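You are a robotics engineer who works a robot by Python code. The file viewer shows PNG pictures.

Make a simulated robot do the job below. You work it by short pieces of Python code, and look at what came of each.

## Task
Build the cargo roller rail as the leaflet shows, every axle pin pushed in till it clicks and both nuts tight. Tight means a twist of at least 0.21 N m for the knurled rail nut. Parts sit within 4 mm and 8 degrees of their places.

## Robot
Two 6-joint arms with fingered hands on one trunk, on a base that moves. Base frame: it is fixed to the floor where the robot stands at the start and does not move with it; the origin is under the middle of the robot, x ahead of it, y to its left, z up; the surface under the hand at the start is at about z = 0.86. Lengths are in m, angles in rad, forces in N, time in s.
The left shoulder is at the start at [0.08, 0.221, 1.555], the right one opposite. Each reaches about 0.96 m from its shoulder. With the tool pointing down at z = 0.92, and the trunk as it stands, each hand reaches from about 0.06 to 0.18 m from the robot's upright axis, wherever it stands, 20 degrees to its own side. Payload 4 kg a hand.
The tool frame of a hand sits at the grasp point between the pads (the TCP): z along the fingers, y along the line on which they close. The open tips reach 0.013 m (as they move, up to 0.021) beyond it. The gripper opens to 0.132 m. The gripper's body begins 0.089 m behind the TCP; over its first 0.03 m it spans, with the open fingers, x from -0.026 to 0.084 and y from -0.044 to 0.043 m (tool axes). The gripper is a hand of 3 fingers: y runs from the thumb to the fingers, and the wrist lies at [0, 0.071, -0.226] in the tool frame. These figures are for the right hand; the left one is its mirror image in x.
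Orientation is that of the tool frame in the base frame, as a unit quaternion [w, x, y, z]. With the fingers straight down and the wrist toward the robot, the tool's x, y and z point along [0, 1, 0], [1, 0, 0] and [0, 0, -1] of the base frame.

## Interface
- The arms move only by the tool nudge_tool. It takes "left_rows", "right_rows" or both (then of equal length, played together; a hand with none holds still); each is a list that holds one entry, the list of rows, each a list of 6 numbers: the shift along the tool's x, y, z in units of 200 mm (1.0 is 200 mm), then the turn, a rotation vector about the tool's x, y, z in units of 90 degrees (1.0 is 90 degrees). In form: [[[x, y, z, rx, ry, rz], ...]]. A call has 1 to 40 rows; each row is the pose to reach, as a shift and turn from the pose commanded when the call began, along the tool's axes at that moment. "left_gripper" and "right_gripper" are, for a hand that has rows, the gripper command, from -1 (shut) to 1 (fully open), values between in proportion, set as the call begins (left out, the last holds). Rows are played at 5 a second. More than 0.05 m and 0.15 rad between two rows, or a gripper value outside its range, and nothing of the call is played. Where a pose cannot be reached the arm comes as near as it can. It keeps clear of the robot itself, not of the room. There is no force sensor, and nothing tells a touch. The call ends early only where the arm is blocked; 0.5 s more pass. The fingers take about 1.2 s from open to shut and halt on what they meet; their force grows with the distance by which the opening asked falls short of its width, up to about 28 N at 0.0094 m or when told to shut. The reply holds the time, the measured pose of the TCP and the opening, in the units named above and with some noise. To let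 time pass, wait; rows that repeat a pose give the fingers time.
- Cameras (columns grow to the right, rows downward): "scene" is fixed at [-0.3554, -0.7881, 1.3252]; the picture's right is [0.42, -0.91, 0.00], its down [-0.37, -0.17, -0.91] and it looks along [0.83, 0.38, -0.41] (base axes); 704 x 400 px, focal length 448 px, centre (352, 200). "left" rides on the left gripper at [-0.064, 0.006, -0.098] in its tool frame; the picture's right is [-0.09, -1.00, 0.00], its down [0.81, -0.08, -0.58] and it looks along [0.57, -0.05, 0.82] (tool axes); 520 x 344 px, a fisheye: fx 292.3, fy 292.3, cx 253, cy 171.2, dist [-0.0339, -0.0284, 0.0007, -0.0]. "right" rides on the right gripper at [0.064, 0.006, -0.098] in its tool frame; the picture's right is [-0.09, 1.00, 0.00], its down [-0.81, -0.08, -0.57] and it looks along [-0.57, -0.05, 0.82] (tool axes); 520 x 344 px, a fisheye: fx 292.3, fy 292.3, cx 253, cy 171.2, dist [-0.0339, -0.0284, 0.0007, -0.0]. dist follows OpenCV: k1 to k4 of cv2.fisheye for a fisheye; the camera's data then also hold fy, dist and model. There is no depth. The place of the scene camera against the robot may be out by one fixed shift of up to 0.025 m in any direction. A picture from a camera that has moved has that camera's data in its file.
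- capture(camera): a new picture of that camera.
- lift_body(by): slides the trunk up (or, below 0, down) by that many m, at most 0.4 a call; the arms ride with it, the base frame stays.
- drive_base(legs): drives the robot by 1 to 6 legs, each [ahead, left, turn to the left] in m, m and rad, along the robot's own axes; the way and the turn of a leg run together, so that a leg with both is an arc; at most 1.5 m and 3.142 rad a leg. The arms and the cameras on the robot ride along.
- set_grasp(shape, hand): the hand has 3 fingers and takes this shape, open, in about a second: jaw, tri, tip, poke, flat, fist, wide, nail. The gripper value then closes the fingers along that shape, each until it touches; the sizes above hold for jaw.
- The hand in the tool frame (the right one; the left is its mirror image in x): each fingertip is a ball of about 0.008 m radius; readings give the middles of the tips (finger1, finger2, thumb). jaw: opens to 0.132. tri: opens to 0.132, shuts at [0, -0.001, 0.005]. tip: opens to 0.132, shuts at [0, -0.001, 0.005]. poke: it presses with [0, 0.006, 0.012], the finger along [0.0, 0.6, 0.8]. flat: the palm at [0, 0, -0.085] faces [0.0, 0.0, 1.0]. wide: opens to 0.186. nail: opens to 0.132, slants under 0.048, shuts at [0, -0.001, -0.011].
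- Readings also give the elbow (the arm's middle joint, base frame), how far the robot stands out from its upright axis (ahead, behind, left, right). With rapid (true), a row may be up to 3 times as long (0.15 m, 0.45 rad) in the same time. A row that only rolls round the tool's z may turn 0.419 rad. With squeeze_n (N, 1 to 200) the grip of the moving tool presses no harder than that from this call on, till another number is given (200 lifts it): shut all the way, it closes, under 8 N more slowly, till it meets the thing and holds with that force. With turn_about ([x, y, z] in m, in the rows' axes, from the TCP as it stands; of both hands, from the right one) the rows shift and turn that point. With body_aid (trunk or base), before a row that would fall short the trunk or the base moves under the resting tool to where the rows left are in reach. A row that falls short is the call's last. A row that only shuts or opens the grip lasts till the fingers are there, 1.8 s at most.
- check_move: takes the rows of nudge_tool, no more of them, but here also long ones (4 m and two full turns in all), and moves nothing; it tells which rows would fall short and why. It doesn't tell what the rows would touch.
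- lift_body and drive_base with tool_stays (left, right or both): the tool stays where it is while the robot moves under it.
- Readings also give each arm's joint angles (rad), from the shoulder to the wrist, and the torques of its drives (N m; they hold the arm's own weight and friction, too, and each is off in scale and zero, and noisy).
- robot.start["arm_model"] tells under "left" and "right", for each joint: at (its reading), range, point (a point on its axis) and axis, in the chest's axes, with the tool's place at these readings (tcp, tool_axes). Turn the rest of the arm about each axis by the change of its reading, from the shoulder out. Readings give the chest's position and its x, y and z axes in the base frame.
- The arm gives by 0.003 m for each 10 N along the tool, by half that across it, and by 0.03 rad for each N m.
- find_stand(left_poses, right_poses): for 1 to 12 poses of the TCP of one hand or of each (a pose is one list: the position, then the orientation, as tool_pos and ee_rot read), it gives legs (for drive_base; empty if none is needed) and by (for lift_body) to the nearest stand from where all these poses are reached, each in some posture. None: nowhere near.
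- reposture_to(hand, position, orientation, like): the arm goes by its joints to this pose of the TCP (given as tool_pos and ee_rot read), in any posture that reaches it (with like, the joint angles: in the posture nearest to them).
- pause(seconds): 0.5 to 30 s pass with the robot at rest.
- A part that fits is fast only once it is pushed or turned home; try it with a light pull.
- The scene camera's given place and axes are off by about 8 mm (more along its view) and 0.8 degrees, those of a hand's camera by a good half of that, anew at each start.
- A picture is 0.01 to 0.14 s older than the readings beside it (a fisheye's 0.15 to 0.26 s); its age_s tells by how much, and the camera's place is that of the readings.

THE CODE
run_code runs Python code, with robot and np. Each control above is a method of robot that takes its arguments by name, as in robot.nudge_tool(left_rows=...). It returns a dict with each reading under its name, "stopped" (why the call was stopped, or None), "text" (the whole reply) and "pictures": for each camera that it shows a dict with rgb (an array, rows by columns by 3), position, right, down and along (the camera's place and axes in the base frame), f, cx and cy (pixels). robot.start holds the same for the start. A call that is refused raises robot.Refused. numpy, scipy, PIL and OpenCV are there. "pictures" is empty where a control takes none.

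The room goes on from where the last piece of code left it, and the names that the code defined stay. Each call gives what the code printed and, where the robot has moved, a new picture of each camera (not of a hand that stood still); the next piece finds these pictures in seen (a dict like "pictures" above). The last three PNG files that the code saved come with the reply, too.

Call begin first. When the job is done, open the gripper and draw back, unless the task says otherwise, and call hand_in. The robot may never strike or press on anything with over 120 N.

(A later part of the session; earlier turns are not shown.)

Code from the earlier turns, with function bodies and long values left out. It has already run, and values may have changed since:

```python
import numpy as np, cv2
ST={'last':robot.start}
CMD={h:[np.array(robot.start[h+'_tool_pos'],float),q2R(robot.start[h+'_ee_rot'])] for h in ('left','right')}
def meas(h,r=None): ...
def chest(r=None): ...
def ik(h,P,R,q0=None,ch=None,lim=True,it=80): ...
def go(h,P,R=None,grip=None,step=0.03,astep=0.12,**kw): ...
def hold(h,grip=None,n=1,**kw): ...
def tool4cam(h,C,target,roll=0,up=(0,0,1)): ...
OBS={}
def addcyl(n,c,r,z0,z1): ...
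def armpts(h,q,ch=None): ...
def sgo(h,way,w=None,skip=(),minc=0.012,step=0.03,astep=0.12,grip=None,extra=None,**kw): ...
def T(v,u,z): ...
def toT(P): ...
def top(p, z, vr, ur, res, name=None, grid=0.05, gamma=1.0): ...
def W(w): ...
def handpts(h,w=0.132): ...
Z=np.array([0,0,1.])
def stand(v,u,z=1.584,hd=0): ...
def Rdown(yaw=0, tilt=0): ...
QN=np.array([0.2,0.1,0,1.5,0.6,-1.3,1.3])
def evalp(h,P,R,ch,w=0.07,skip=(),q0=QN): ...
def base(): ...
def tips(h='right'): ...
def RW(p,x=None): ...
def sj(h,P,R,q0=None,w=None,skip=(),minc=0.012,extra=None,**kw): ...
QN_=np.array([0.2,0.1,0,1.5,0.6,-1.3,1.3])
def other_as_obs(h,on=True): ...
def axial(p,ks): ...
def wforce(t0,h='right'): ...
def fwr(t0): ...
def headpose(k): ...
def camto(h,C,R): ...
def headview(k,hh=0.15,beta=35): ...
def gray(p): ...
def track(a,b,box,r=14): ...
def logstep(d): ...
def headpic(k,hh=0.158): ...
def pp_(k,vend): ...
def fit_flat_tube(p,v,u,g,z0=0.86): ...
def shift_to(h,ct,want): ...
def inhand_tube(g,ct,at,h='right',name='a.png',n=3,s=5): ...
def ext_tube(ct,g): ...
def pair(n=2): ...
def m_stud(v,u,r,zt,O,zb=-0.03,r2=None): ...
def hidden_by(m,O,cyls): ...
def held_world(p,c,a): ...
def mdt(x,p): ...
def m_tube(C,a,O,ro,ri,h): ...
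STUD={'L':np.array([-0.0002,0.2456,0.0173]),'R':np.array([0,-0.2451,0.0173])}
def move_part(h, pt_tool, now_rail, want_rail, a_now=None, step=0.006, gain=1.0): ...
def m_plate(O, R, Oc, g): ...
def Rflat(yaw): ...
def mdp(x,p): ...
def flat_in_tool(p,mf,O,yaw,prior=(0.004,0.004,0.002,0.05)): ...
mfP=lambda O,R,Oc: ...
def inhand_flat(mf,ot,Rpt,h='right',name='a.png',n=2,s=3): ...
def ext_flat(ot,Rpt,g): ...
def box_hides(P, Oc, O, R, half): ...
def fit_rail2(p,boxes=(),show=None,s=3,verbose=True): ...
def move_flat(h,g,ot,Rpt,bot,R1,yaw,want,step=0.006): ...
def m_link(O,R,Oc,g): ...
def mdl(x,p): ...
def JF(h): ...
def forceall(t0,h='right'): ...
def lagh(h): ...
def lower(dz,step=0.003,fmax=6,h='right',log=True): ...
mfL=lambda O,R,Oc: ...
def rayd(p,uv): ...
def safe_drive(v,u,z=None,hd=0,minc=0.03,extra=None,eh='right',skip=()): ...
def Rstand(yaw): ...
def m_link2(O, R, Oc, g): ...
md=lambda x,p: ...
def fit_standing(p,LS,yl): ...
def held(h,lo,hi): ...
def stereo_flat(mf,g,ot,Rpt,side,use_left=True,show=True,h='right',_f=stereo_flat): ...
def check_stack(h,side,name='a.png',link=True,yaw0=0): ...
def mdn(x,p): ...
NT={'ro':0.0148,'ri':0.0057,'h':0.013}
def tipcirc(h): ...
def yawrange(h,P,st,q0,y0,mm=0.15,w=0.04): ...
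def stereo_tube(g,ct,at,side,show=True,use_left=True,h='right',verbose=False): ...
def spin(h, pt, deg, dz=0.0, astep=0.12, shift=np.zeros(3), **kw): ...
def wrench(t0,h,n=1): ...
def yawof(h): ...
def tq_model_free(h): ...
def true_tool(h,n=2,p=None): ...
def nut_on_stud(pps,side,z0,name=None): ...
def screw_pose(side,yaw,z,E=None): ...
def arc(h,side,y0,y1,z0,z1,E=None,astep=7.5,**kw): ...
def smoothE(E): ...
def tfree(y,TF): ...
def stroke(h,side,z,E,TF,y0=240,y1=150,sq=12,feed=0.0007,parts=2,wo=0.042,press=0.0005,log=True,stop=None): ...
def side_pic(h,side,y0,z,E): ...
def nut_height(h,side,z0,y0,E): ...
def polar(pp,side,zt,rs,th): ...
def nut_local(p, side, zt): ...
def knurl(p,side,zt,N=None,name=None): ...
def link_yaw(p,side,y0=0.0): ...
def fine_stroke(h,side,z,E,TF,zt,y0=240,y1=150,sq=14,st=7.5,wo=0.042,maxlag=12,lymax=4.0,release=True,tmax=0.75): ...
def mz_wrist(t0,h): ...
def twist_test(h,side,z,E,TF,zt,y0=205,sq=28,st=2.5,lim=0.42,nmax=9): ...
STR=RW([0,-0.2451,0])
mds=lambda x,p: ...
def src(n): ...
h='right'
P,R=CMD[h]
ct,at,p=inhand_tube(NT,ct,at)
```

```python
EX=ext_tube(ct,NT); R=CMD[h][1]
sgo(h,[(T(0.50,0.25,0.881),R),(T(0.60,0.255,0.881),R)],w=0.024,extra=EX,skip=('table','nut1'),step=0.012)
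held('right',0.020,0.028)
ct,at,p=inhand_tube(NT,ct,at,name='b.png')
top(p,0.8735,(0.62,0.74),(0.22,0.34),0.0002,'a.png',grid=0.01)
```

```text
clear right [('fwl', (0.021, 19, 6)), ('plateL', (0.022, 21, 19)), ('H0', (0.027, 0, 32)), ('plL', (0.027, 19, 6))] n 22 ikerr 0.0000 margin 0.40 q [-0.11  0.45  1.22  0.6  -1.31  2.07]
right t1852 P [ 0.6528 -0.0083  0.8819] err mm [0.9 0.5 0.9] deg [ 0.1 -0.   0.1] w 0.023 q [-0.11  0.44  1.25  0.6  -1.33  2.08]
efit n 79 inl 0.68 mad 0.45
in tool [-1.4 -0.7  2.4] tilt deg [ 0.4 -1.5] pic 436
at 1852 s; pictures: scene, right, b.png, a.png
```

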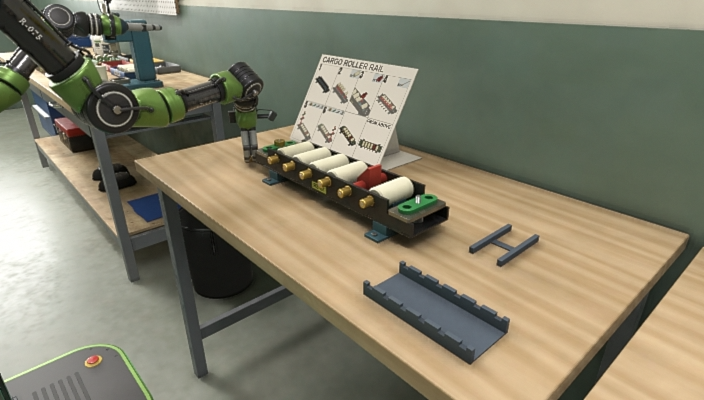

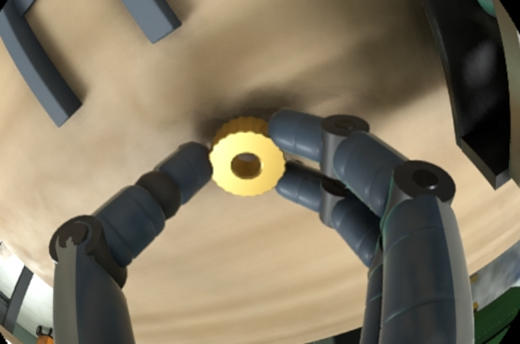

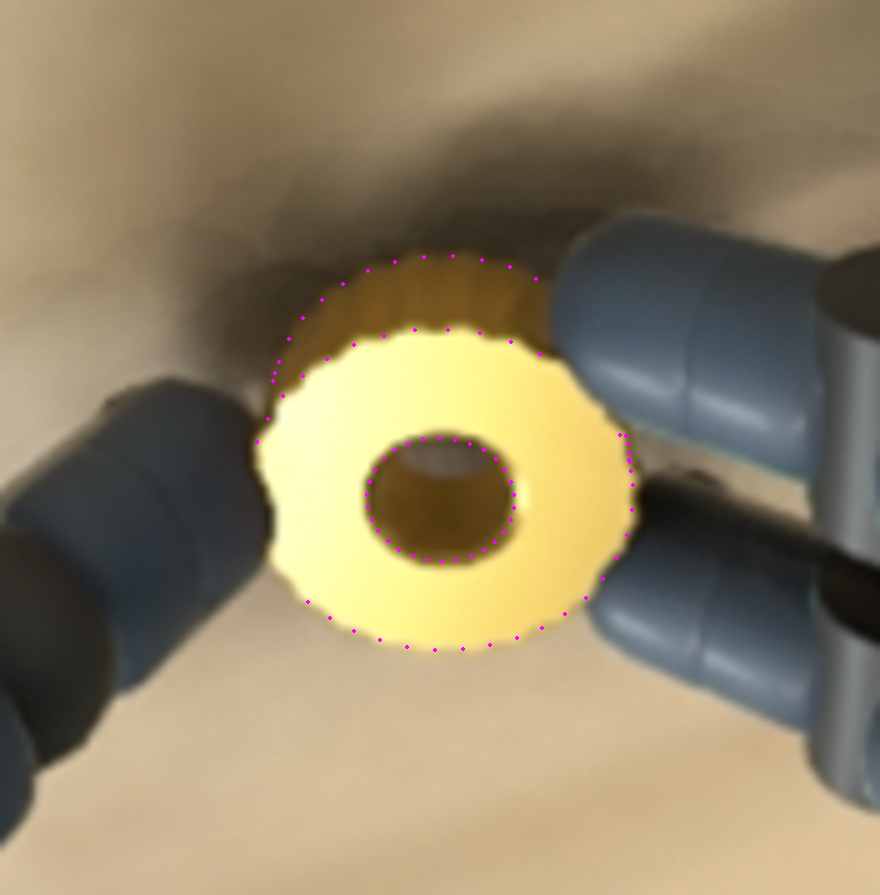

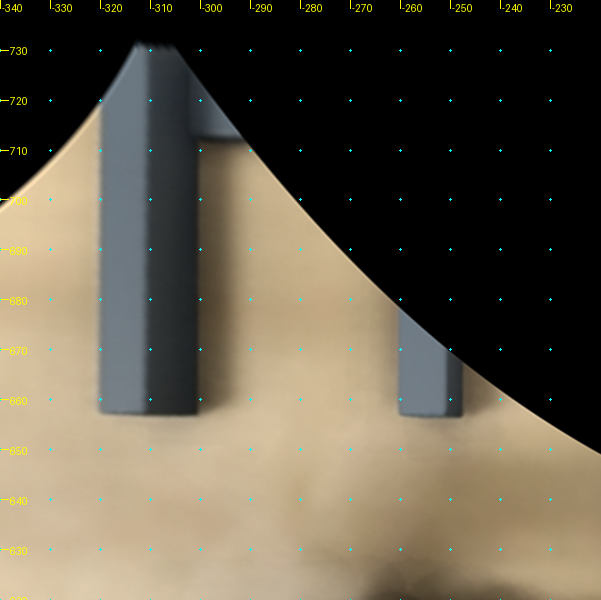

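```python
R=CMD[h][1]; P=CMD[h][0]
Pb=T(0.677,0.2555,0.894)-R@np.r_[ct[:2],0]
sgo(h,[(np.r_[P[:2],0.894],R),(Pb,R)],w=0.024,extra=EX,skip=('table','nut1','plateL'),step=0.008)
held('right',0.020,0.028)
ct,at,p=inhand_tube(NT,ct,at,name='b.png')
Cw,aw=held_world(p,ct,at); print(toT(Cw))
top(p,0.8735,(0.64,0.76),(0.20,0.32),0.0002,'a.png',grid=0.01)
```

```text
clear right [('fwl', (0.025, 0, 6)), ('bwl', (0.027, 11, 6)), ('plL', (0.028, 0, 6)), ('floor', (0.033, 0, 4))] n 12 ikerr 0.0000 margin 0.66 q [-0.09  0.73  0.78  0.64 -1.19  1.96]
right t1855 P [ 0.7233 -0.0414  0.8936] err mm [ 0.4 -0.5 -0.4] deg [ 0.1 -0.2  0.1] w 0.0223 q [-0.09  0.71  0.83  0.64 -1.21  1.97]
efit n 77 inl 0.71 mad 0.42
in tool [-1.4 -0.3  2.3] tilt deg [-0.7 -0.5] pic 437
[0.6779 0.254  0.8914]
at 1856 s; pictures: scene, right, b.png, a.png
```

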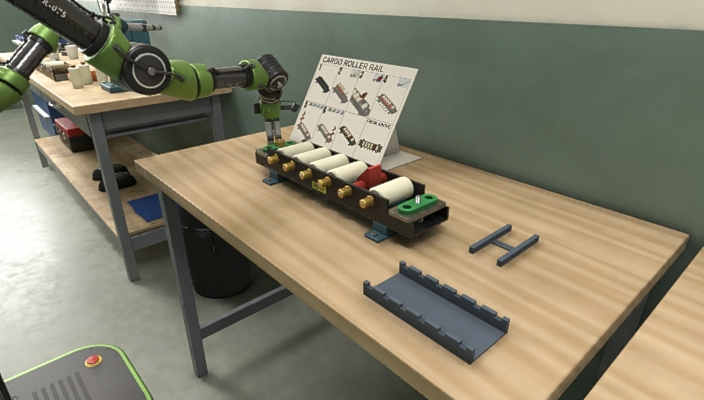

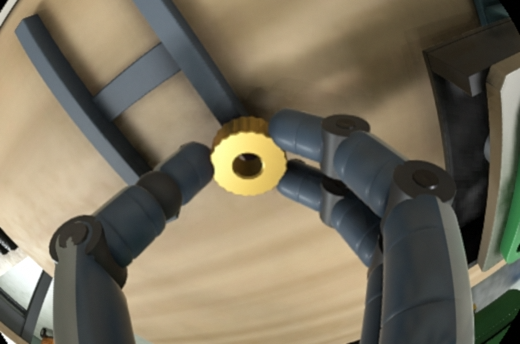

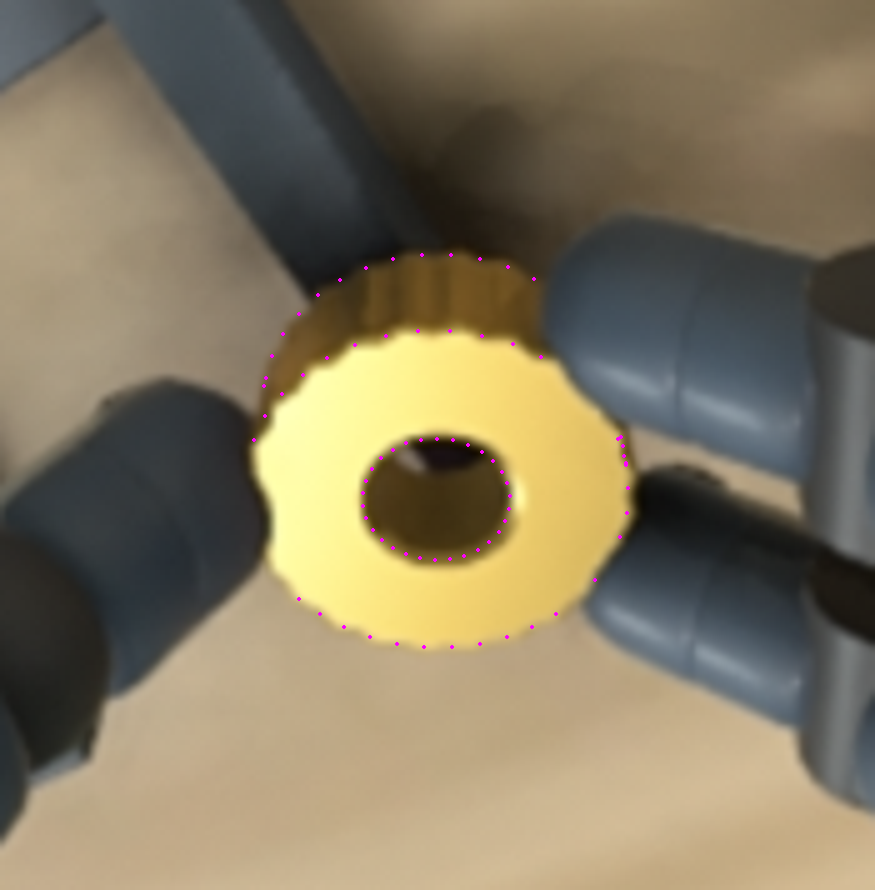

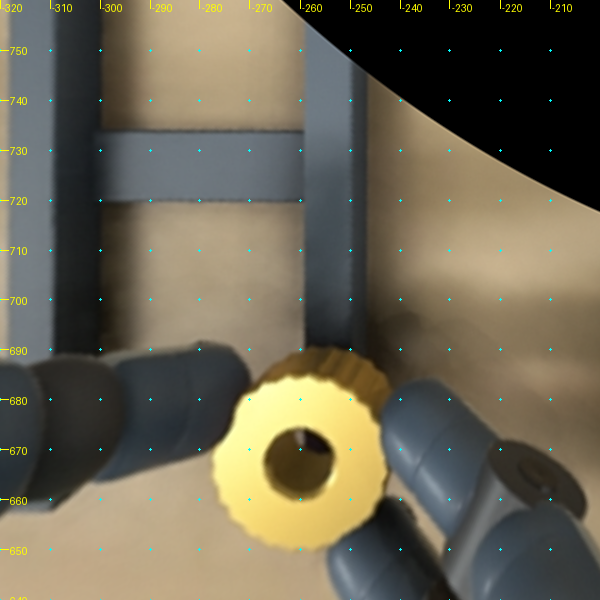

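```python
ok=lower(0.003,step=0.003,fmax=4)
ok=lower(0.004,step=0.001,fmax=2.5)
ct,at,p=inhand_tube(NT,ct,at,name='b.png')
Cw,aw=held_world(p,ct,at); print(toT(Cw), toT(meas(h)[0]), tips(h))
```

```text
3.0 [-0.8 -0.7  0.4] [0.7 0.1 0. ]
1.0 [ 0.6  1.  -0.9] [-0.3  1.7 -1.3]
2.0 [ 1.1  1.4 -0.4] [0.8 0.8 0.5]
3.0 [ 1.6  1.9 -1.8] [-0.1  1.5 -0.7]
4.0 [ 0.9  1.4 -1.3] [-0.2  1.3 -1.6]
efit n 81 inl 0.74 mad 0.49
in tool [-1.4 -0.3  2.3] tilt deg [-0.7 -1.1] pic 438
[0.6769 0.2547 0.8851] [0.678  0.2528 0.8886] ([[0.0115, 0.0173, 0.005], [-0.0123, 0.0183, 0.005], [0.0006, -0.0209, 0.0038]], 0.0223)
at 1860 s; pictures: scene, right, b.png
```

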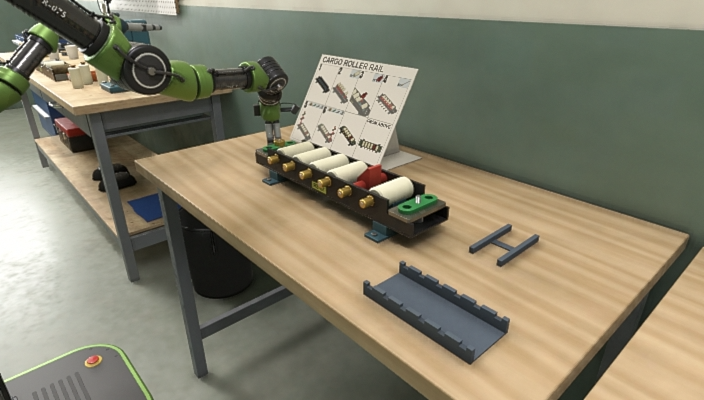

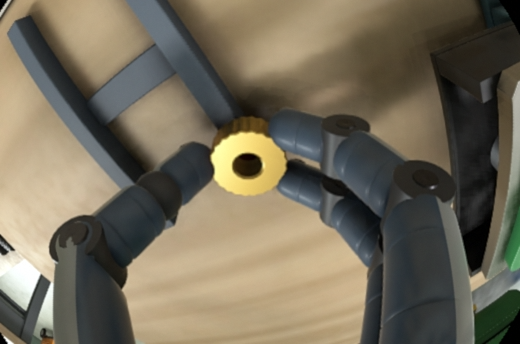

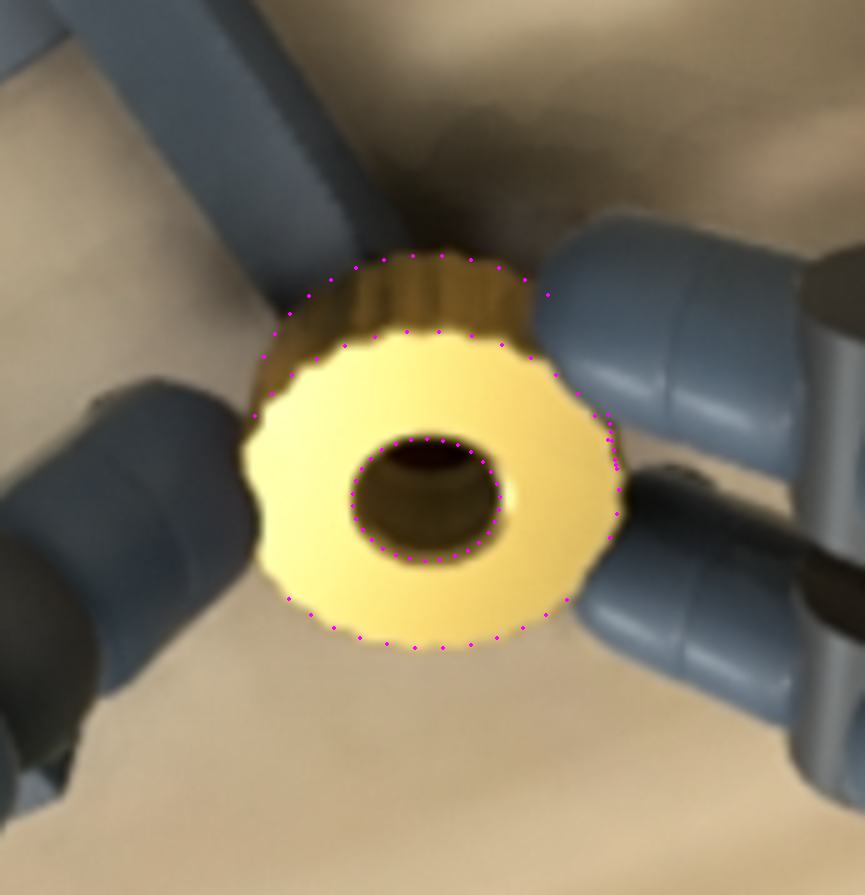

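```python
for i in range(3):
    ok=lower(0.0008,step=0.001,fmax=4); print(toT(meas(h)[0]))
    if lagh(h)[2]<-2.6: break
ct,at,p=inhand_tube(NT,ct,at,name='b.png')
Cw,aw=held_world(p,ct,at); print(toT(Cw), tips(h))
top(p,0.8735,(0.64,0.76),(0.20,0.32),0.0002,'a.png',grid=0.01)
```

```text
0.8 [ 0.7  0.5 -2.1] [-0.6  0.8 -1.8]
[0.6785 0.2535 0.888 ]
0.8 [-0.  -0.  -1.6] [-0.6  0.7 -2.1]
[0.6786 0.2536 0.8875]
0.8 [-0.6 -0.6  0.6] [ 0.5  1.4 -2.6]
[0.6775 0.2529 0.8872]
efit n 76 inl 0.71 mad 0.40
in tool [-1.7 -0.1  1.8] tilt deg [-0.6 -1.1] pic 439
[0.6762 0.2544 0.8862] ([[0.0121, 0.0159, 0.0039], [-0.012, 0.0175, 0.005], [0.0001, -0.0199, 0.0038]], 0.0231)
at 1862 s; pictures: scene, b.png, a.png
```

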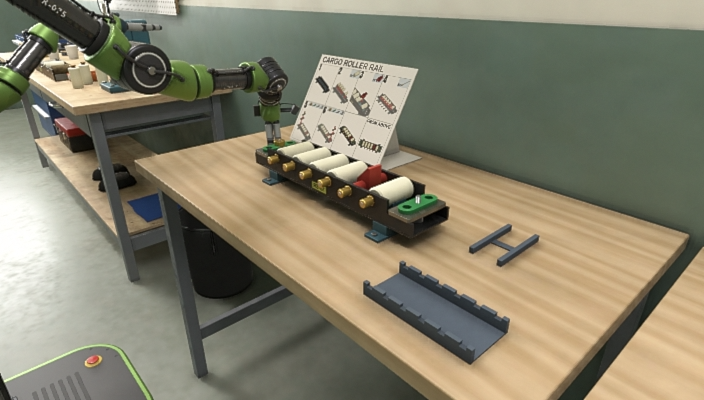

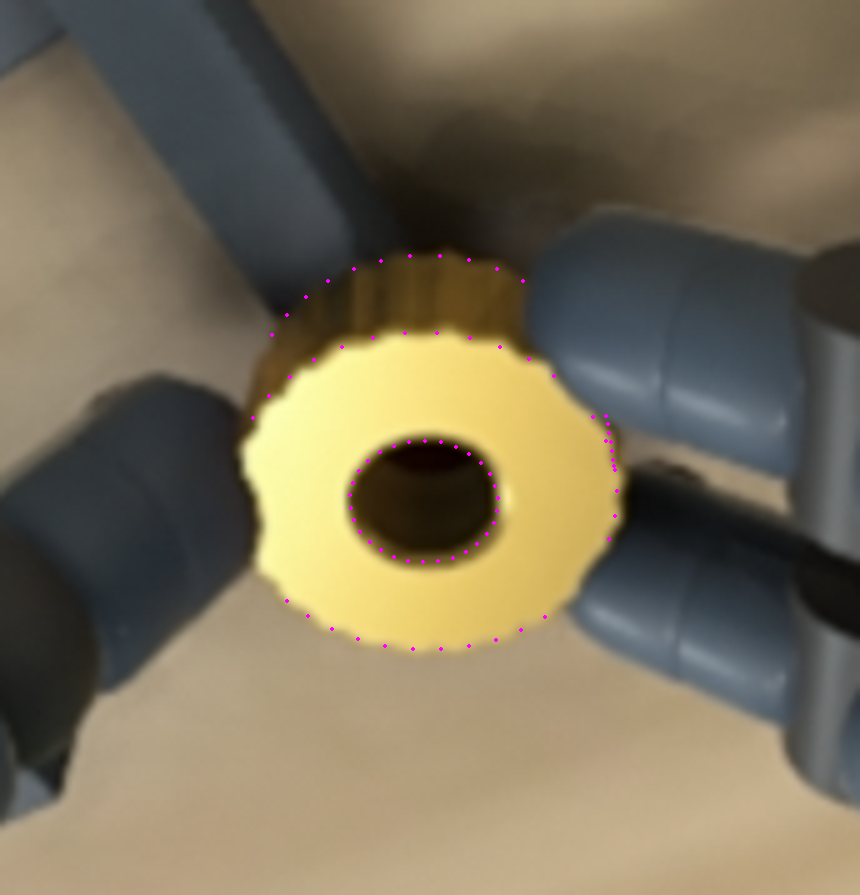

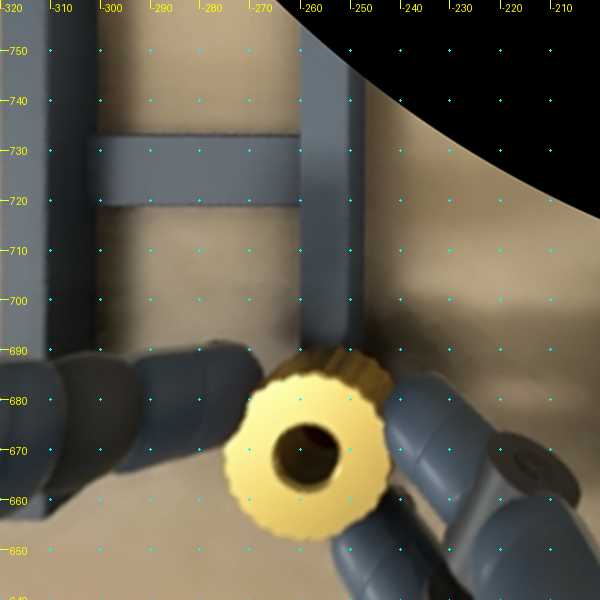

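```python
hold(h,-1,3,squeeze_n=4,quiet=True)
hold(h,W(0.038),4)
ct,at,p=inhand_tube(NT,ct,at,name='b.png')
Cw,aw=held_world(p,ct,at); print(toT(Cw), tips(h), lagh(h))
```

```text
right t1865 P [ 0.7224 -0.0413  0.8844] err mm [-0.5 -0.4 -0.2] deg [ 0.1 -0.2  0.1] w 0.0372 q [-0.09  0.72  0.79  0.64 -1.18  1.95]
efit n 107 inl 0.73 mad 0.47
in tool [-1.9 -0.2 -0.2] tilt deg [-0.6 -0.8] pic 440
[0.6767 0.2543 0.8861] ([[0.0126, 0.027, 0.0062], [-0.0123, 0.0277, 0.0048], [-0.0003, -0.0276, 0.0032]], 0.0372) [0.3 0.5 0.3]
at 1865 s; pictures: scene, right, b.png
```

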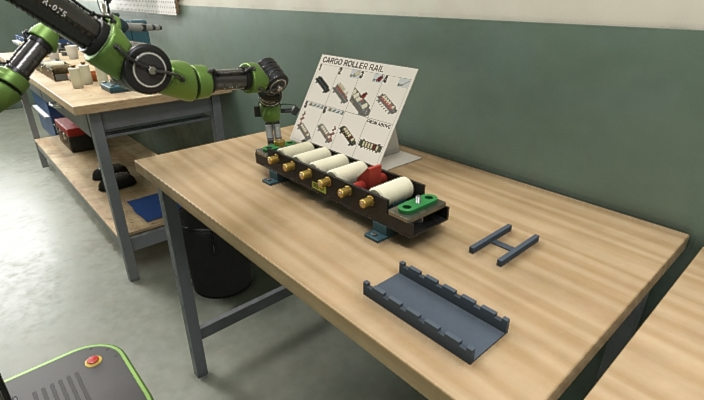

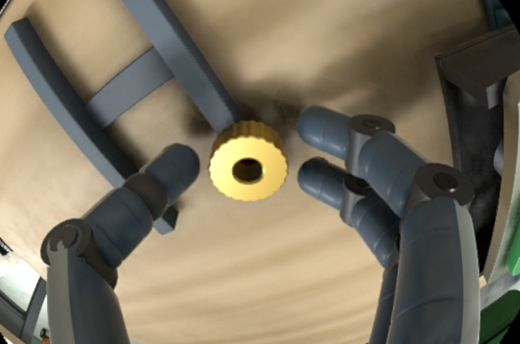

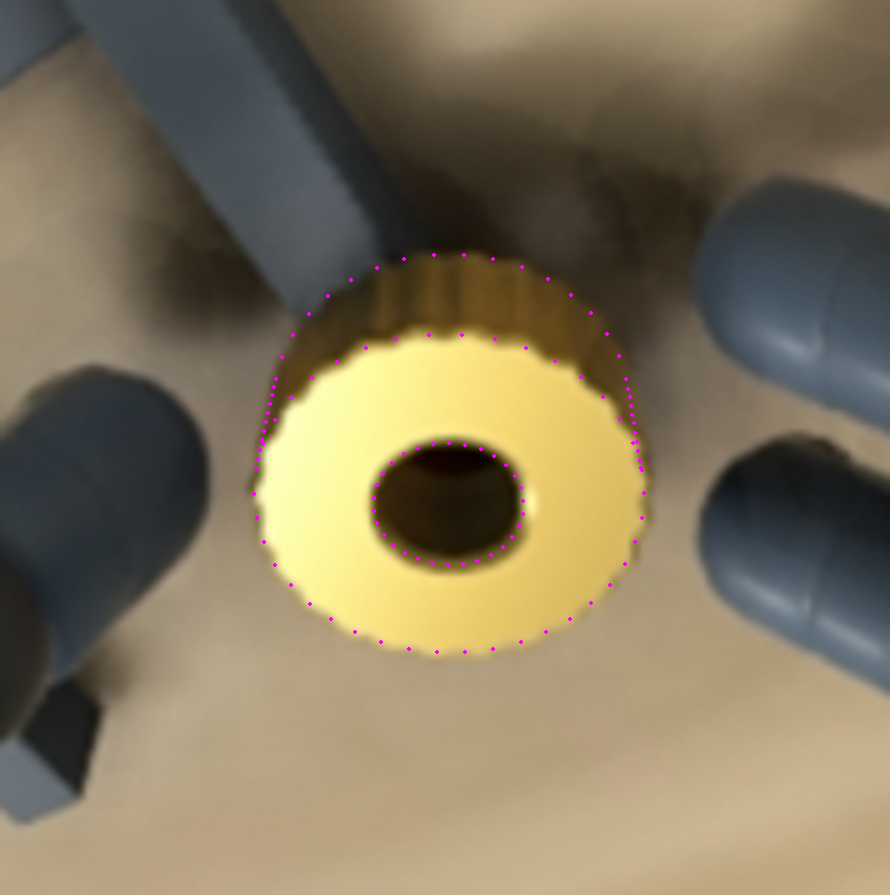

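```python
go(h,shift_to(h,ct,[-0.0014,0.0002,-0.0012]),CMD[h][1],step=0.002)
hold(h,-1,5,squeeze_n=14)
P,R=CMD[h]
go(h,P+Z*0.010,R,step=0.003)
held('right',0.020,0.028)
ct,at,p=inhand_tube(NT,np.array([-0.0014,0,-0.001]),np.array([0,0,-1.0]),name='b.png')
print(tips(h))
```

```text
right t1866 P [ 0.7231 -0.0424  0.8859] err mm [ 0.3 -2.1  2.3] deg [ 0.1 -0.2  0.1] w 0.0372 q [-0.09  0.72  0.78  0.64 -1.18  1.95]
right t1867 P [ 0.7229 -0.042   0.8856] err mm [ 0.1 -1.7  2. ] deg [ 0.1 -0.2  0.1] w 0.0225 q [-0.09  0.72  0.79  0.64 -1.18  1.95]
right t1869 P [ 0.7229 -0.0398  0.8933] err mm [ 0.1  0.5 -0.3] deg [ 0.1 -0.2  0.1] w 0.0225 q [-0.09  0.71  0.83  0.64 -1.21  1.97]
efit n 83 inl 0.77 mad 0.56
in tool [-2.5  1.9 -1.7] tilt deg [-0.8  1.5] pic 441
([[0.0126, 0.0176, 0.0045], [-0.0113, 0.0199, 0.0052], [0.0004, -0.0189, 0.0029]], 0.0225)
at 1869 s; pictures: scene, right, b.png
```

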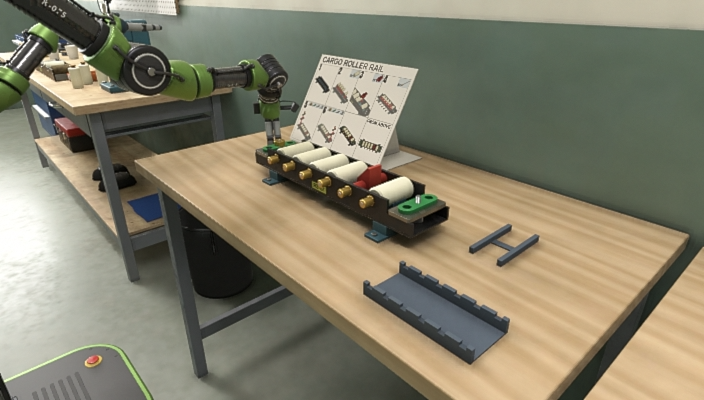

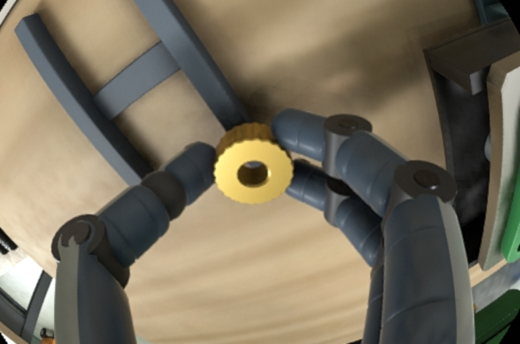

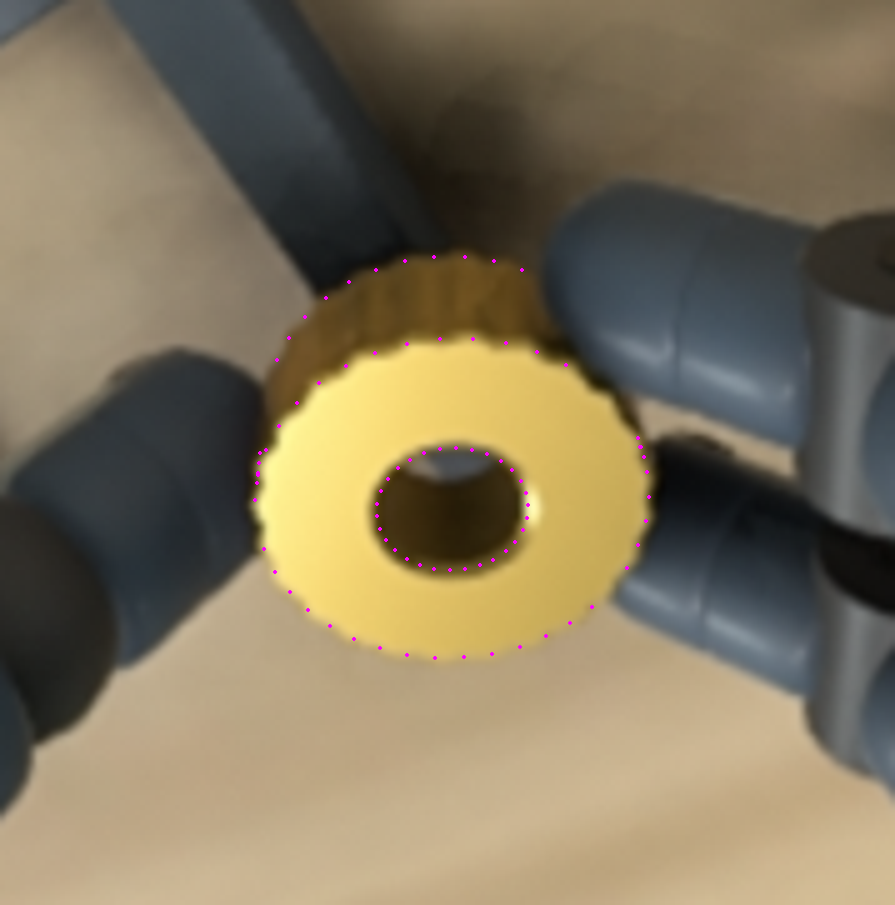

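```python
del OBS['nut1']
Ps=RW([STUD['R'][0],STUD['R'][1],0.021])
for st in [(0,-0.21,1.53),(0,-0.19,1.5),(-0.03,-0.21,1.5),(0,-0.28,1.5),(0,-0.12,1.5),(0.0,-0.21,1.47),(-0.04,-0.25,1.47)]:
    r=yawrange('right',Ps,st,QN,-20)
    print(st,r)
ch=stand(0,-0.21,1.53)
for yaw in range(-75,50,15): print(yaw, evalp('right',Ps,Rdown(yaw),ch,w=0.042,skip=('studR','lkR','plR'),q0=QN))
```

```text
(0, -0.21, 1.53) [(-65, array([-0.1 ,  0.3 ,  1.36,  0.25, -1.01,  2.75])), (40, array([-0.04,  0.68,  0.75,  0.56, -1.86,  0.96]))]
(0, -0.19, 1.5) [(-70, array([-0.08,  0.29,  1.46,  0.2 , -1.09,  2.84])), (20, array([ 0.01,  0.57,  1.03,  0.67, -1.82,  1.31]))]
(-0.03, -0.21, 1.5) [(-65, array([-0.1 ,  0.39,  1.32,  0.25, -1.06,  2.75])), (40, array([-0.04,  0.81,  0.61,  0.56, -1.84,  0.95]))]
(0, -0.28, 1.5) [(-60, array([-0.23,  0.34,  1.39,  0.21, -1.07,  2.81])), (35, array([-0.16,  0.66,  0.87,  0.64, -1.83,  1.19]))]
(0, -0.12, 1.5) [(-75, array([ 0.06,  0.28,  1.47,  0.23, -1.1 ,  2.79])), (15, array([ 0.13,  0.57,  1.04,  0.66, -1.85,  1.28]))]
(0.0, -0.21, 1.47) [(-65, array([-0.1 ,  0.31,  1.52,  0.23, -1.18,  2.79])), (15, array([-0.02,  0.55,  1.16,  0.7 , -1.83,  1.47]))]
(-0.04, -0.25, 1.47) [(-65, array([-0.17,  0.44,  1.33,  0.19, -1.1 ,  2.85])), (35, array([-0.1 ,  0.81,  0.69,  0.62, -1.84,  1.12]))]
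-75 (array([-0.13,  0.29,  1.38,  0.1 , -0.98,  2.98]), np.float64(0.02), 0.02)
-60 (array([-0.09,  0.31,  1.35,  0.32, -1.04,  2.64]), np.float64(0.37), 0.017)
-45 (array([-0.06,  0.34,  1.31,  0.49, -1.14,  2.33]), np.float64(0.67), 0.02)
-30 (array([-0.04,  0.38,  1.25,  0.61, -1.27,  2.06]), np.float64(0.74), 0.019)
-15 (array([-0.02,  0.43,  1.17,  0.68, -1.41,  1.81]), np.float64(0.59), 0.016)
0 (array([-0.02,  0.49,  1.07,  0.7 , -1.56,  1.58]), np.float64(0.45), 0.015)
15 (array([-0.02,  0.56,  0.96,  0.68, -1.69,  1.35]), np.float64(0.32), 0.016)
30 (array([-0.03,  0.63,  0.84,  0.62, -1.8 ,  1.12]), np.float64(0.21), 0.019)
45 (array([-0.05,  0.7 ,  0.71,  0.53, -1.88,  0.88]), np.float64(0.13), 0.019)
at 1869 s; pictures: none, as the robot has not moved
```

```python
EX=ext_tube(ct,NT); R=CMD[h][1]
sgo(h,[(T(0.60,0.255,0.90),R),(T(0.46,0.25,0.90),R)],w=0.024,extra=EX,skip=('plateL',),step=0.015)
held('right',0.020,0.028)
safe_drive(-0.02,-0.21,1.43,extra=EX,minc=0.018)
held('right',0.020,0.028)
ct,at,p=inhand_tube(NT,ct,at,name='b.png')
```

```text
clear right [('table', (0.013, 0, 36)), ('fwl', (0.028, 6, 6)), ('plL', (0.03, 2, 6)), ('bwl', (0.034, 0, 6))] n 16 ikerr 0.0000 margin 0.54 q [-0.13  0.07  1.81  0.57 -1.47  2.21]
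right t1873 P [0.521  0.042  0.9018] err mm [-0.8 -1.1  1.8] deg [ 0.1 -0.2  0.1] w 0.0228 q [-0.13  0.06  1.83  0.58 -1.47  2.21]
drive clearance 0.020
base [-0.015 -0.206  0.251  1.43 ] R [ 0.4882 -0.306   0.9014] L [0.5369 0.1771 1.2257]
efit n 70 inl 0.79 mad 0.37
in tool [-2.2  1.3 -1.5] tilt deg [2.3 0.3] pic 442
at 1878 s; pictures: scene, right, left, b.png
```

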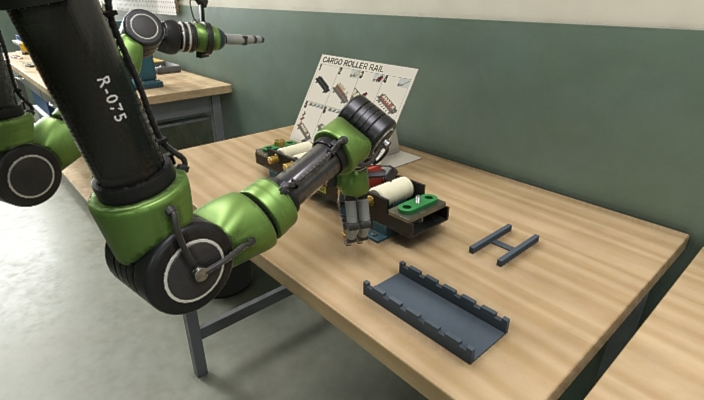

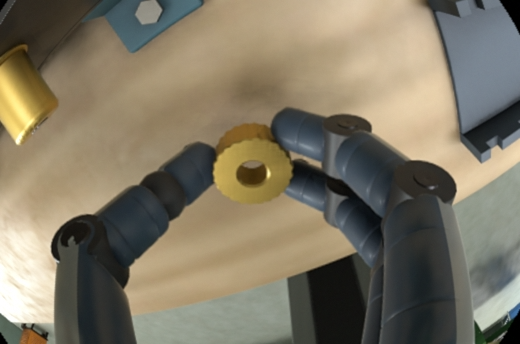

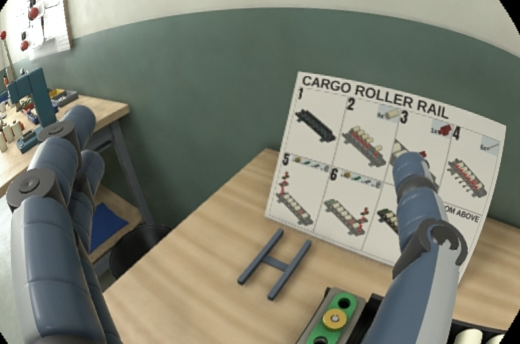

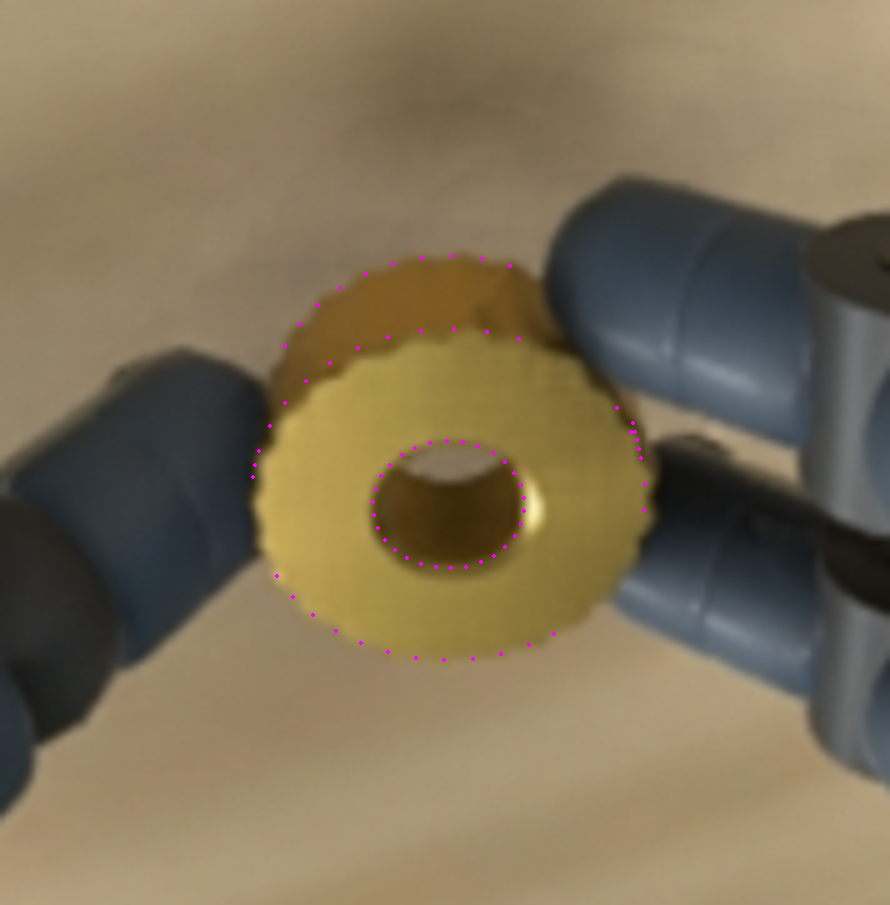

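```python
safe_drive(base()[0],base()[1],1.52,extra=EX,minc=0.018)
held('right',0.020,0.028)
R=Rdown(10)
Pt=RW(STUD['R'])+Z*(0.0127+0.02)-R@ct
sgo(h,[(np.r_[Pt[:2],0.995],R),(Pt,R)],w=0.024,extra=EX,step=0.015,astep=0.08)
held('right',0.020,0.028)
other_as_obs('right',True)
Po,Ro=tool4cam('left',RW([-0.20,-0.135,0.075]),STR+Z*0.02,40,up=Z)
ch=chest()
print(evalp('left',Po,Ro,ch,w=0.132,q0=QN_), ST['last']['left_grip_width'])
Po2,Ro2=tool4cam('left',RW([-0.20,-0.105,0.075]),STR+Z*0.02,40,up=Z)
print(evalp('left',Po2,Ro2,ch,w=0.132,q0=QN_))
```

```text
drive clearance 0.019
base [-0.015 -0.206  0.251  1.52 ] R [ 0.4867 -0.3067  0.9914] L [0.5371 0.1792 1.3162]
clear right [('studR', (0.007, 10, 36)), ('lkR', (0.022, 10, 36)), ('fw', (0.026, 5, 36)), ('plR', (0.031, 10, 36))] n 11 ikerr 0.0000 margin 0.27 q [-0.01  0.59  1.02  0.7  -1.71  1.48]
Traceback (most recent call last):
  File "code231", line 5, in <module>
    sgo(h,[(np.r_[Pt[:2],0.995],R),(Pt,R)],w=0.024,extra=EX,step=0.015,astep=0.08)
    ~~~^^^^^^^^^^^^^^^^^^^^^^^^^^^^^^^^^^^^^^^^^^^^^^^^^^^^^^^^^^^^^^^^^^^^^^^^^^^
RuntimeError: too close or infeasible 0.007
at 1880 s; pictures: scene, right, left
```

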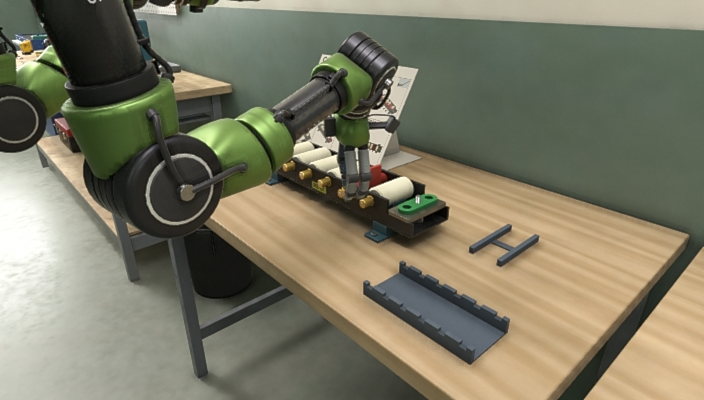

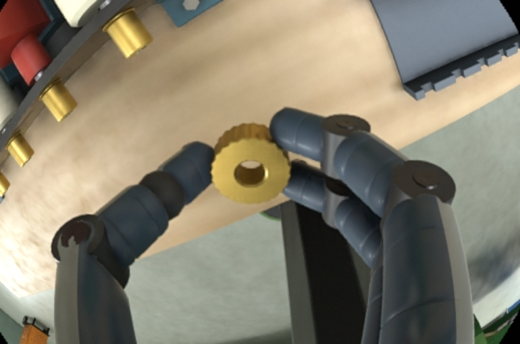

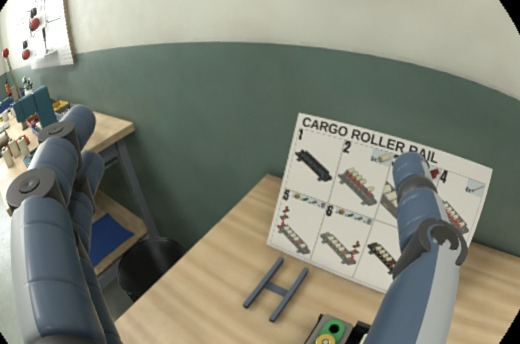

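```python
sgo(h,[(np.r_[Pt[:2],0.995],R),(Pt,R)],w=0.024,extra=EX,step=0.015,astep=0.08,minc=0.005)
held('right',0.020,0.028)
other_as_obs('right',True)
ch=chest()
for C in ([-0.20,-0.135,0.075],[-0.20,-0.105,0.075],[-0.18,-0.12,0.06],[-0.16,-0.10,0.065]):
  for roll in (20,40,60):
    Po,Ro=tool4cam('left',RW(C),STR+Z*0.02,roll,up=Z)
    print(C,roll,evalp('left',Po,Ro,ch,w=0.132,q0=QN_))
print(ST['last']['left_grip_width'])
```

```text
clear right [('studR', (0.007, 10, 36)), ('lkR', (0.022, 10, 36)), ('fw', (0.026, 5, 36)), ('plR', (0.031, 10, 36))] n 11 ikerr 0.0000 margin 0.27 q [-0.01  0.59  1.02  0.7  -1.71  1.48]
right t1883 P [ 0.4367 -0.5729  0.982 ] err mm [ 0.4 -0.4  1. ] deg [-0.3  0.2 -0.2] w 0.0224 q [-0.01  0.57  1.06  0.69 -1.72  1.49]
[-0.2, -0.135, 0.075] 20 (array([-0.34,  0.16,  0.83,  1.9 , -1.1 , -1.21]), np.float64(0.8), 0.028)
[-0.2, -0.135, 0.075] 40 (array([-0.28,  0.12,  1.03,  1.5 , -1.05, -1.12]), np.float64(0.95), 0.05)
[-0.2, -0.135, 0.075] 60 (array([-0.26,  0.09,  1.22,  1.11, -1.05, -1.04]), np.float64(0.95), 0.046)
[-0.2, -0.105, 0.075] 20 (array([-0.24,  0.19,  0.79,  1.78, -1.27, -1.2 ]), np.float64(0.73), 0.026)
[-0.2, -0.105, 0.075] 40 (array([-0.19,  0.15,  0.99,  1.44, -1.23, -1.17]), np.float64(0.78), 0.05)
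[-0.2, -0.105, 0.075] 60 (array([-0.18,  0.12,  1.18,  1.12, -1.21, -1.15]), np.float64(0.8), 0.038)
[-0.18, -0.12, 0.06] 20 (array([-0.27,  0.44,  0.29,  1.89, -1.33, -1.49]), np.float64(0.25), 0.008)
[-0.18, -0.12, 0.06] 40 (array([-0.22,  0.28,  0.74,  1.53, -1.19, -1.34]), np.float64(0.71), 0.025)
[-0.18, -0.12, 0.06] 60 (array([-0.21,  0.21,  1.  ,  1.18, -1.13, -1.26]), np.float64(0.87), 0.016)
[-0.16, -0.1, 0.065] 20 None
[-0.16, -0.1, 0.065] 40 (array([-0.16,  0.42,  0.53,  1.43, -1.34, -1.4 ]), np.float64(0.5), 0.003)
[-0.16, -0.1, 0.065] 60 (array([-0.16,  0.33,  0.85,  1.14, -1.28, -1.34]), np.float64(0.73), -0.008)
0.1308
at 1883 s; pictures: scene, right
```

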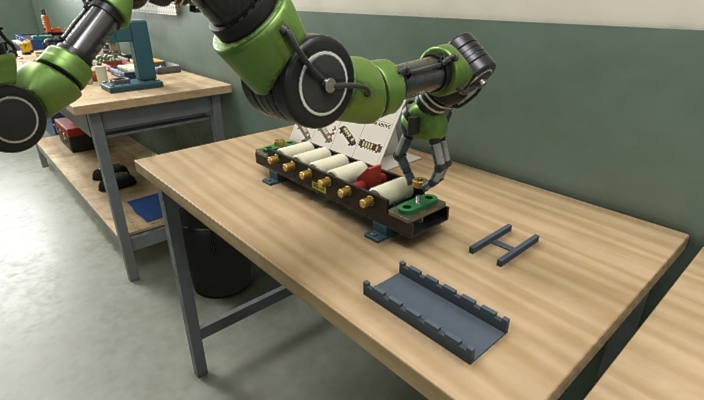

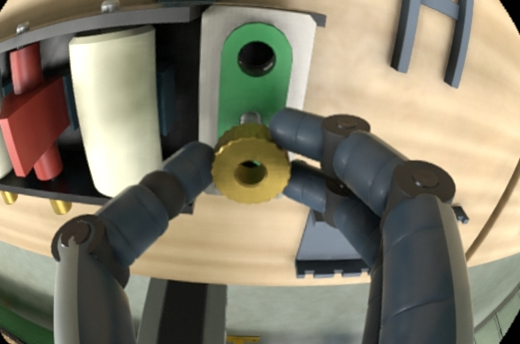

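```python
def sweep_obs(h,poses,w=0.042,q0=QN):
    for n in [n for n in OBS if n.startswith('oh')]: del OBS[n]
    ch=chest(); k=0
    for P,R in poses:
        q,e=ik(h,P,R,np.array(q0,float),ch)
        H=handpts(h,w); A=np.r_[np.c_[H[::2,:3]@R.T+P,H[::2,3]],armpts(h,q,ch)]
        for a in A: addcyl('oh%d'%k,a[:3],a[3],a[2]-a[3],a[2]+a[3]); k+=1
    return k
print(sweep_obs('right',[(Ps,Rdown(y)) for y in (32,10,-15,-40,-62)]+[meas('right')]))
for C in ([-0.20,-0.135,0.075],[-0.20,-0.105,0.075],[-0.20,-0.16,0.075]):
    Po,Ro=tool4cam('left',RW(C),STR+Z*0.02,40,up=Z)
    print(C,evalp('left',Po,Ro,ch,w=0.132,q0=QN_))
Po,Ro=tool4cam('left',RW([-0.20,-0.135,0.075]),STR+Z*0.02,40,up=Z)
sj('left',Po,Ro,q0=QN_,minc=0.025)
other_as_obs('right',False)
held('right',0.020,0.028)
top_,bot_,ct,at,a=stereo_tube(NT,ct,at,'R',h='right')
```

```text
156
[-0.2, -0.135, 0.075] (array([-0.28,  0.12,  1.03,  1.5 , -1.05, -1.12]), np.float64(0.95), 0.043)
[-0.2, -0.105, 0.075] (array([-0.19,  0.15,  0.99,  1.44, -1.23, -1.17]), np.float64(0.78), 0.05)
[-0.2, -0.16, 0.075] (array([-0.36,  0.09,  1.07,  1.55, -0.89, -1.09]), np.float64(1.03), 0.034)
clear left [('oh121', (0.037, 13, 18)), ('oh95', (0.04, 14, 18)), ('oh12', (0.042, 14, 18)), ('oh13', (0.042, 14, 18))] n 18 ikerr 0.0000 margin 0.20 q [-0.28  0.12  1.03  1.5  -1.05 -1.12]
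left t1887 P [ 0.3613 -0.486   0.9843] err mm [-0.4 -1.3  0.9] deg [-0.  -0.2 -0. ] w 0.1308 q [-0.28  0.1   1.06  1.5  -1.05 -1.12]
1 top-stud [ 1.8 -0.1 33.5] bottom-stud [ 1.4 -0.5 20.8] tilt [1.8 1.7]
2 top-stud [ 2.3 -0.2 34.3] bottom-stud [ 1.8 -0.4 21.6] tilt [2.2 1. ]
at 1888 s; pictures: scene, left, a.png, b.png
```

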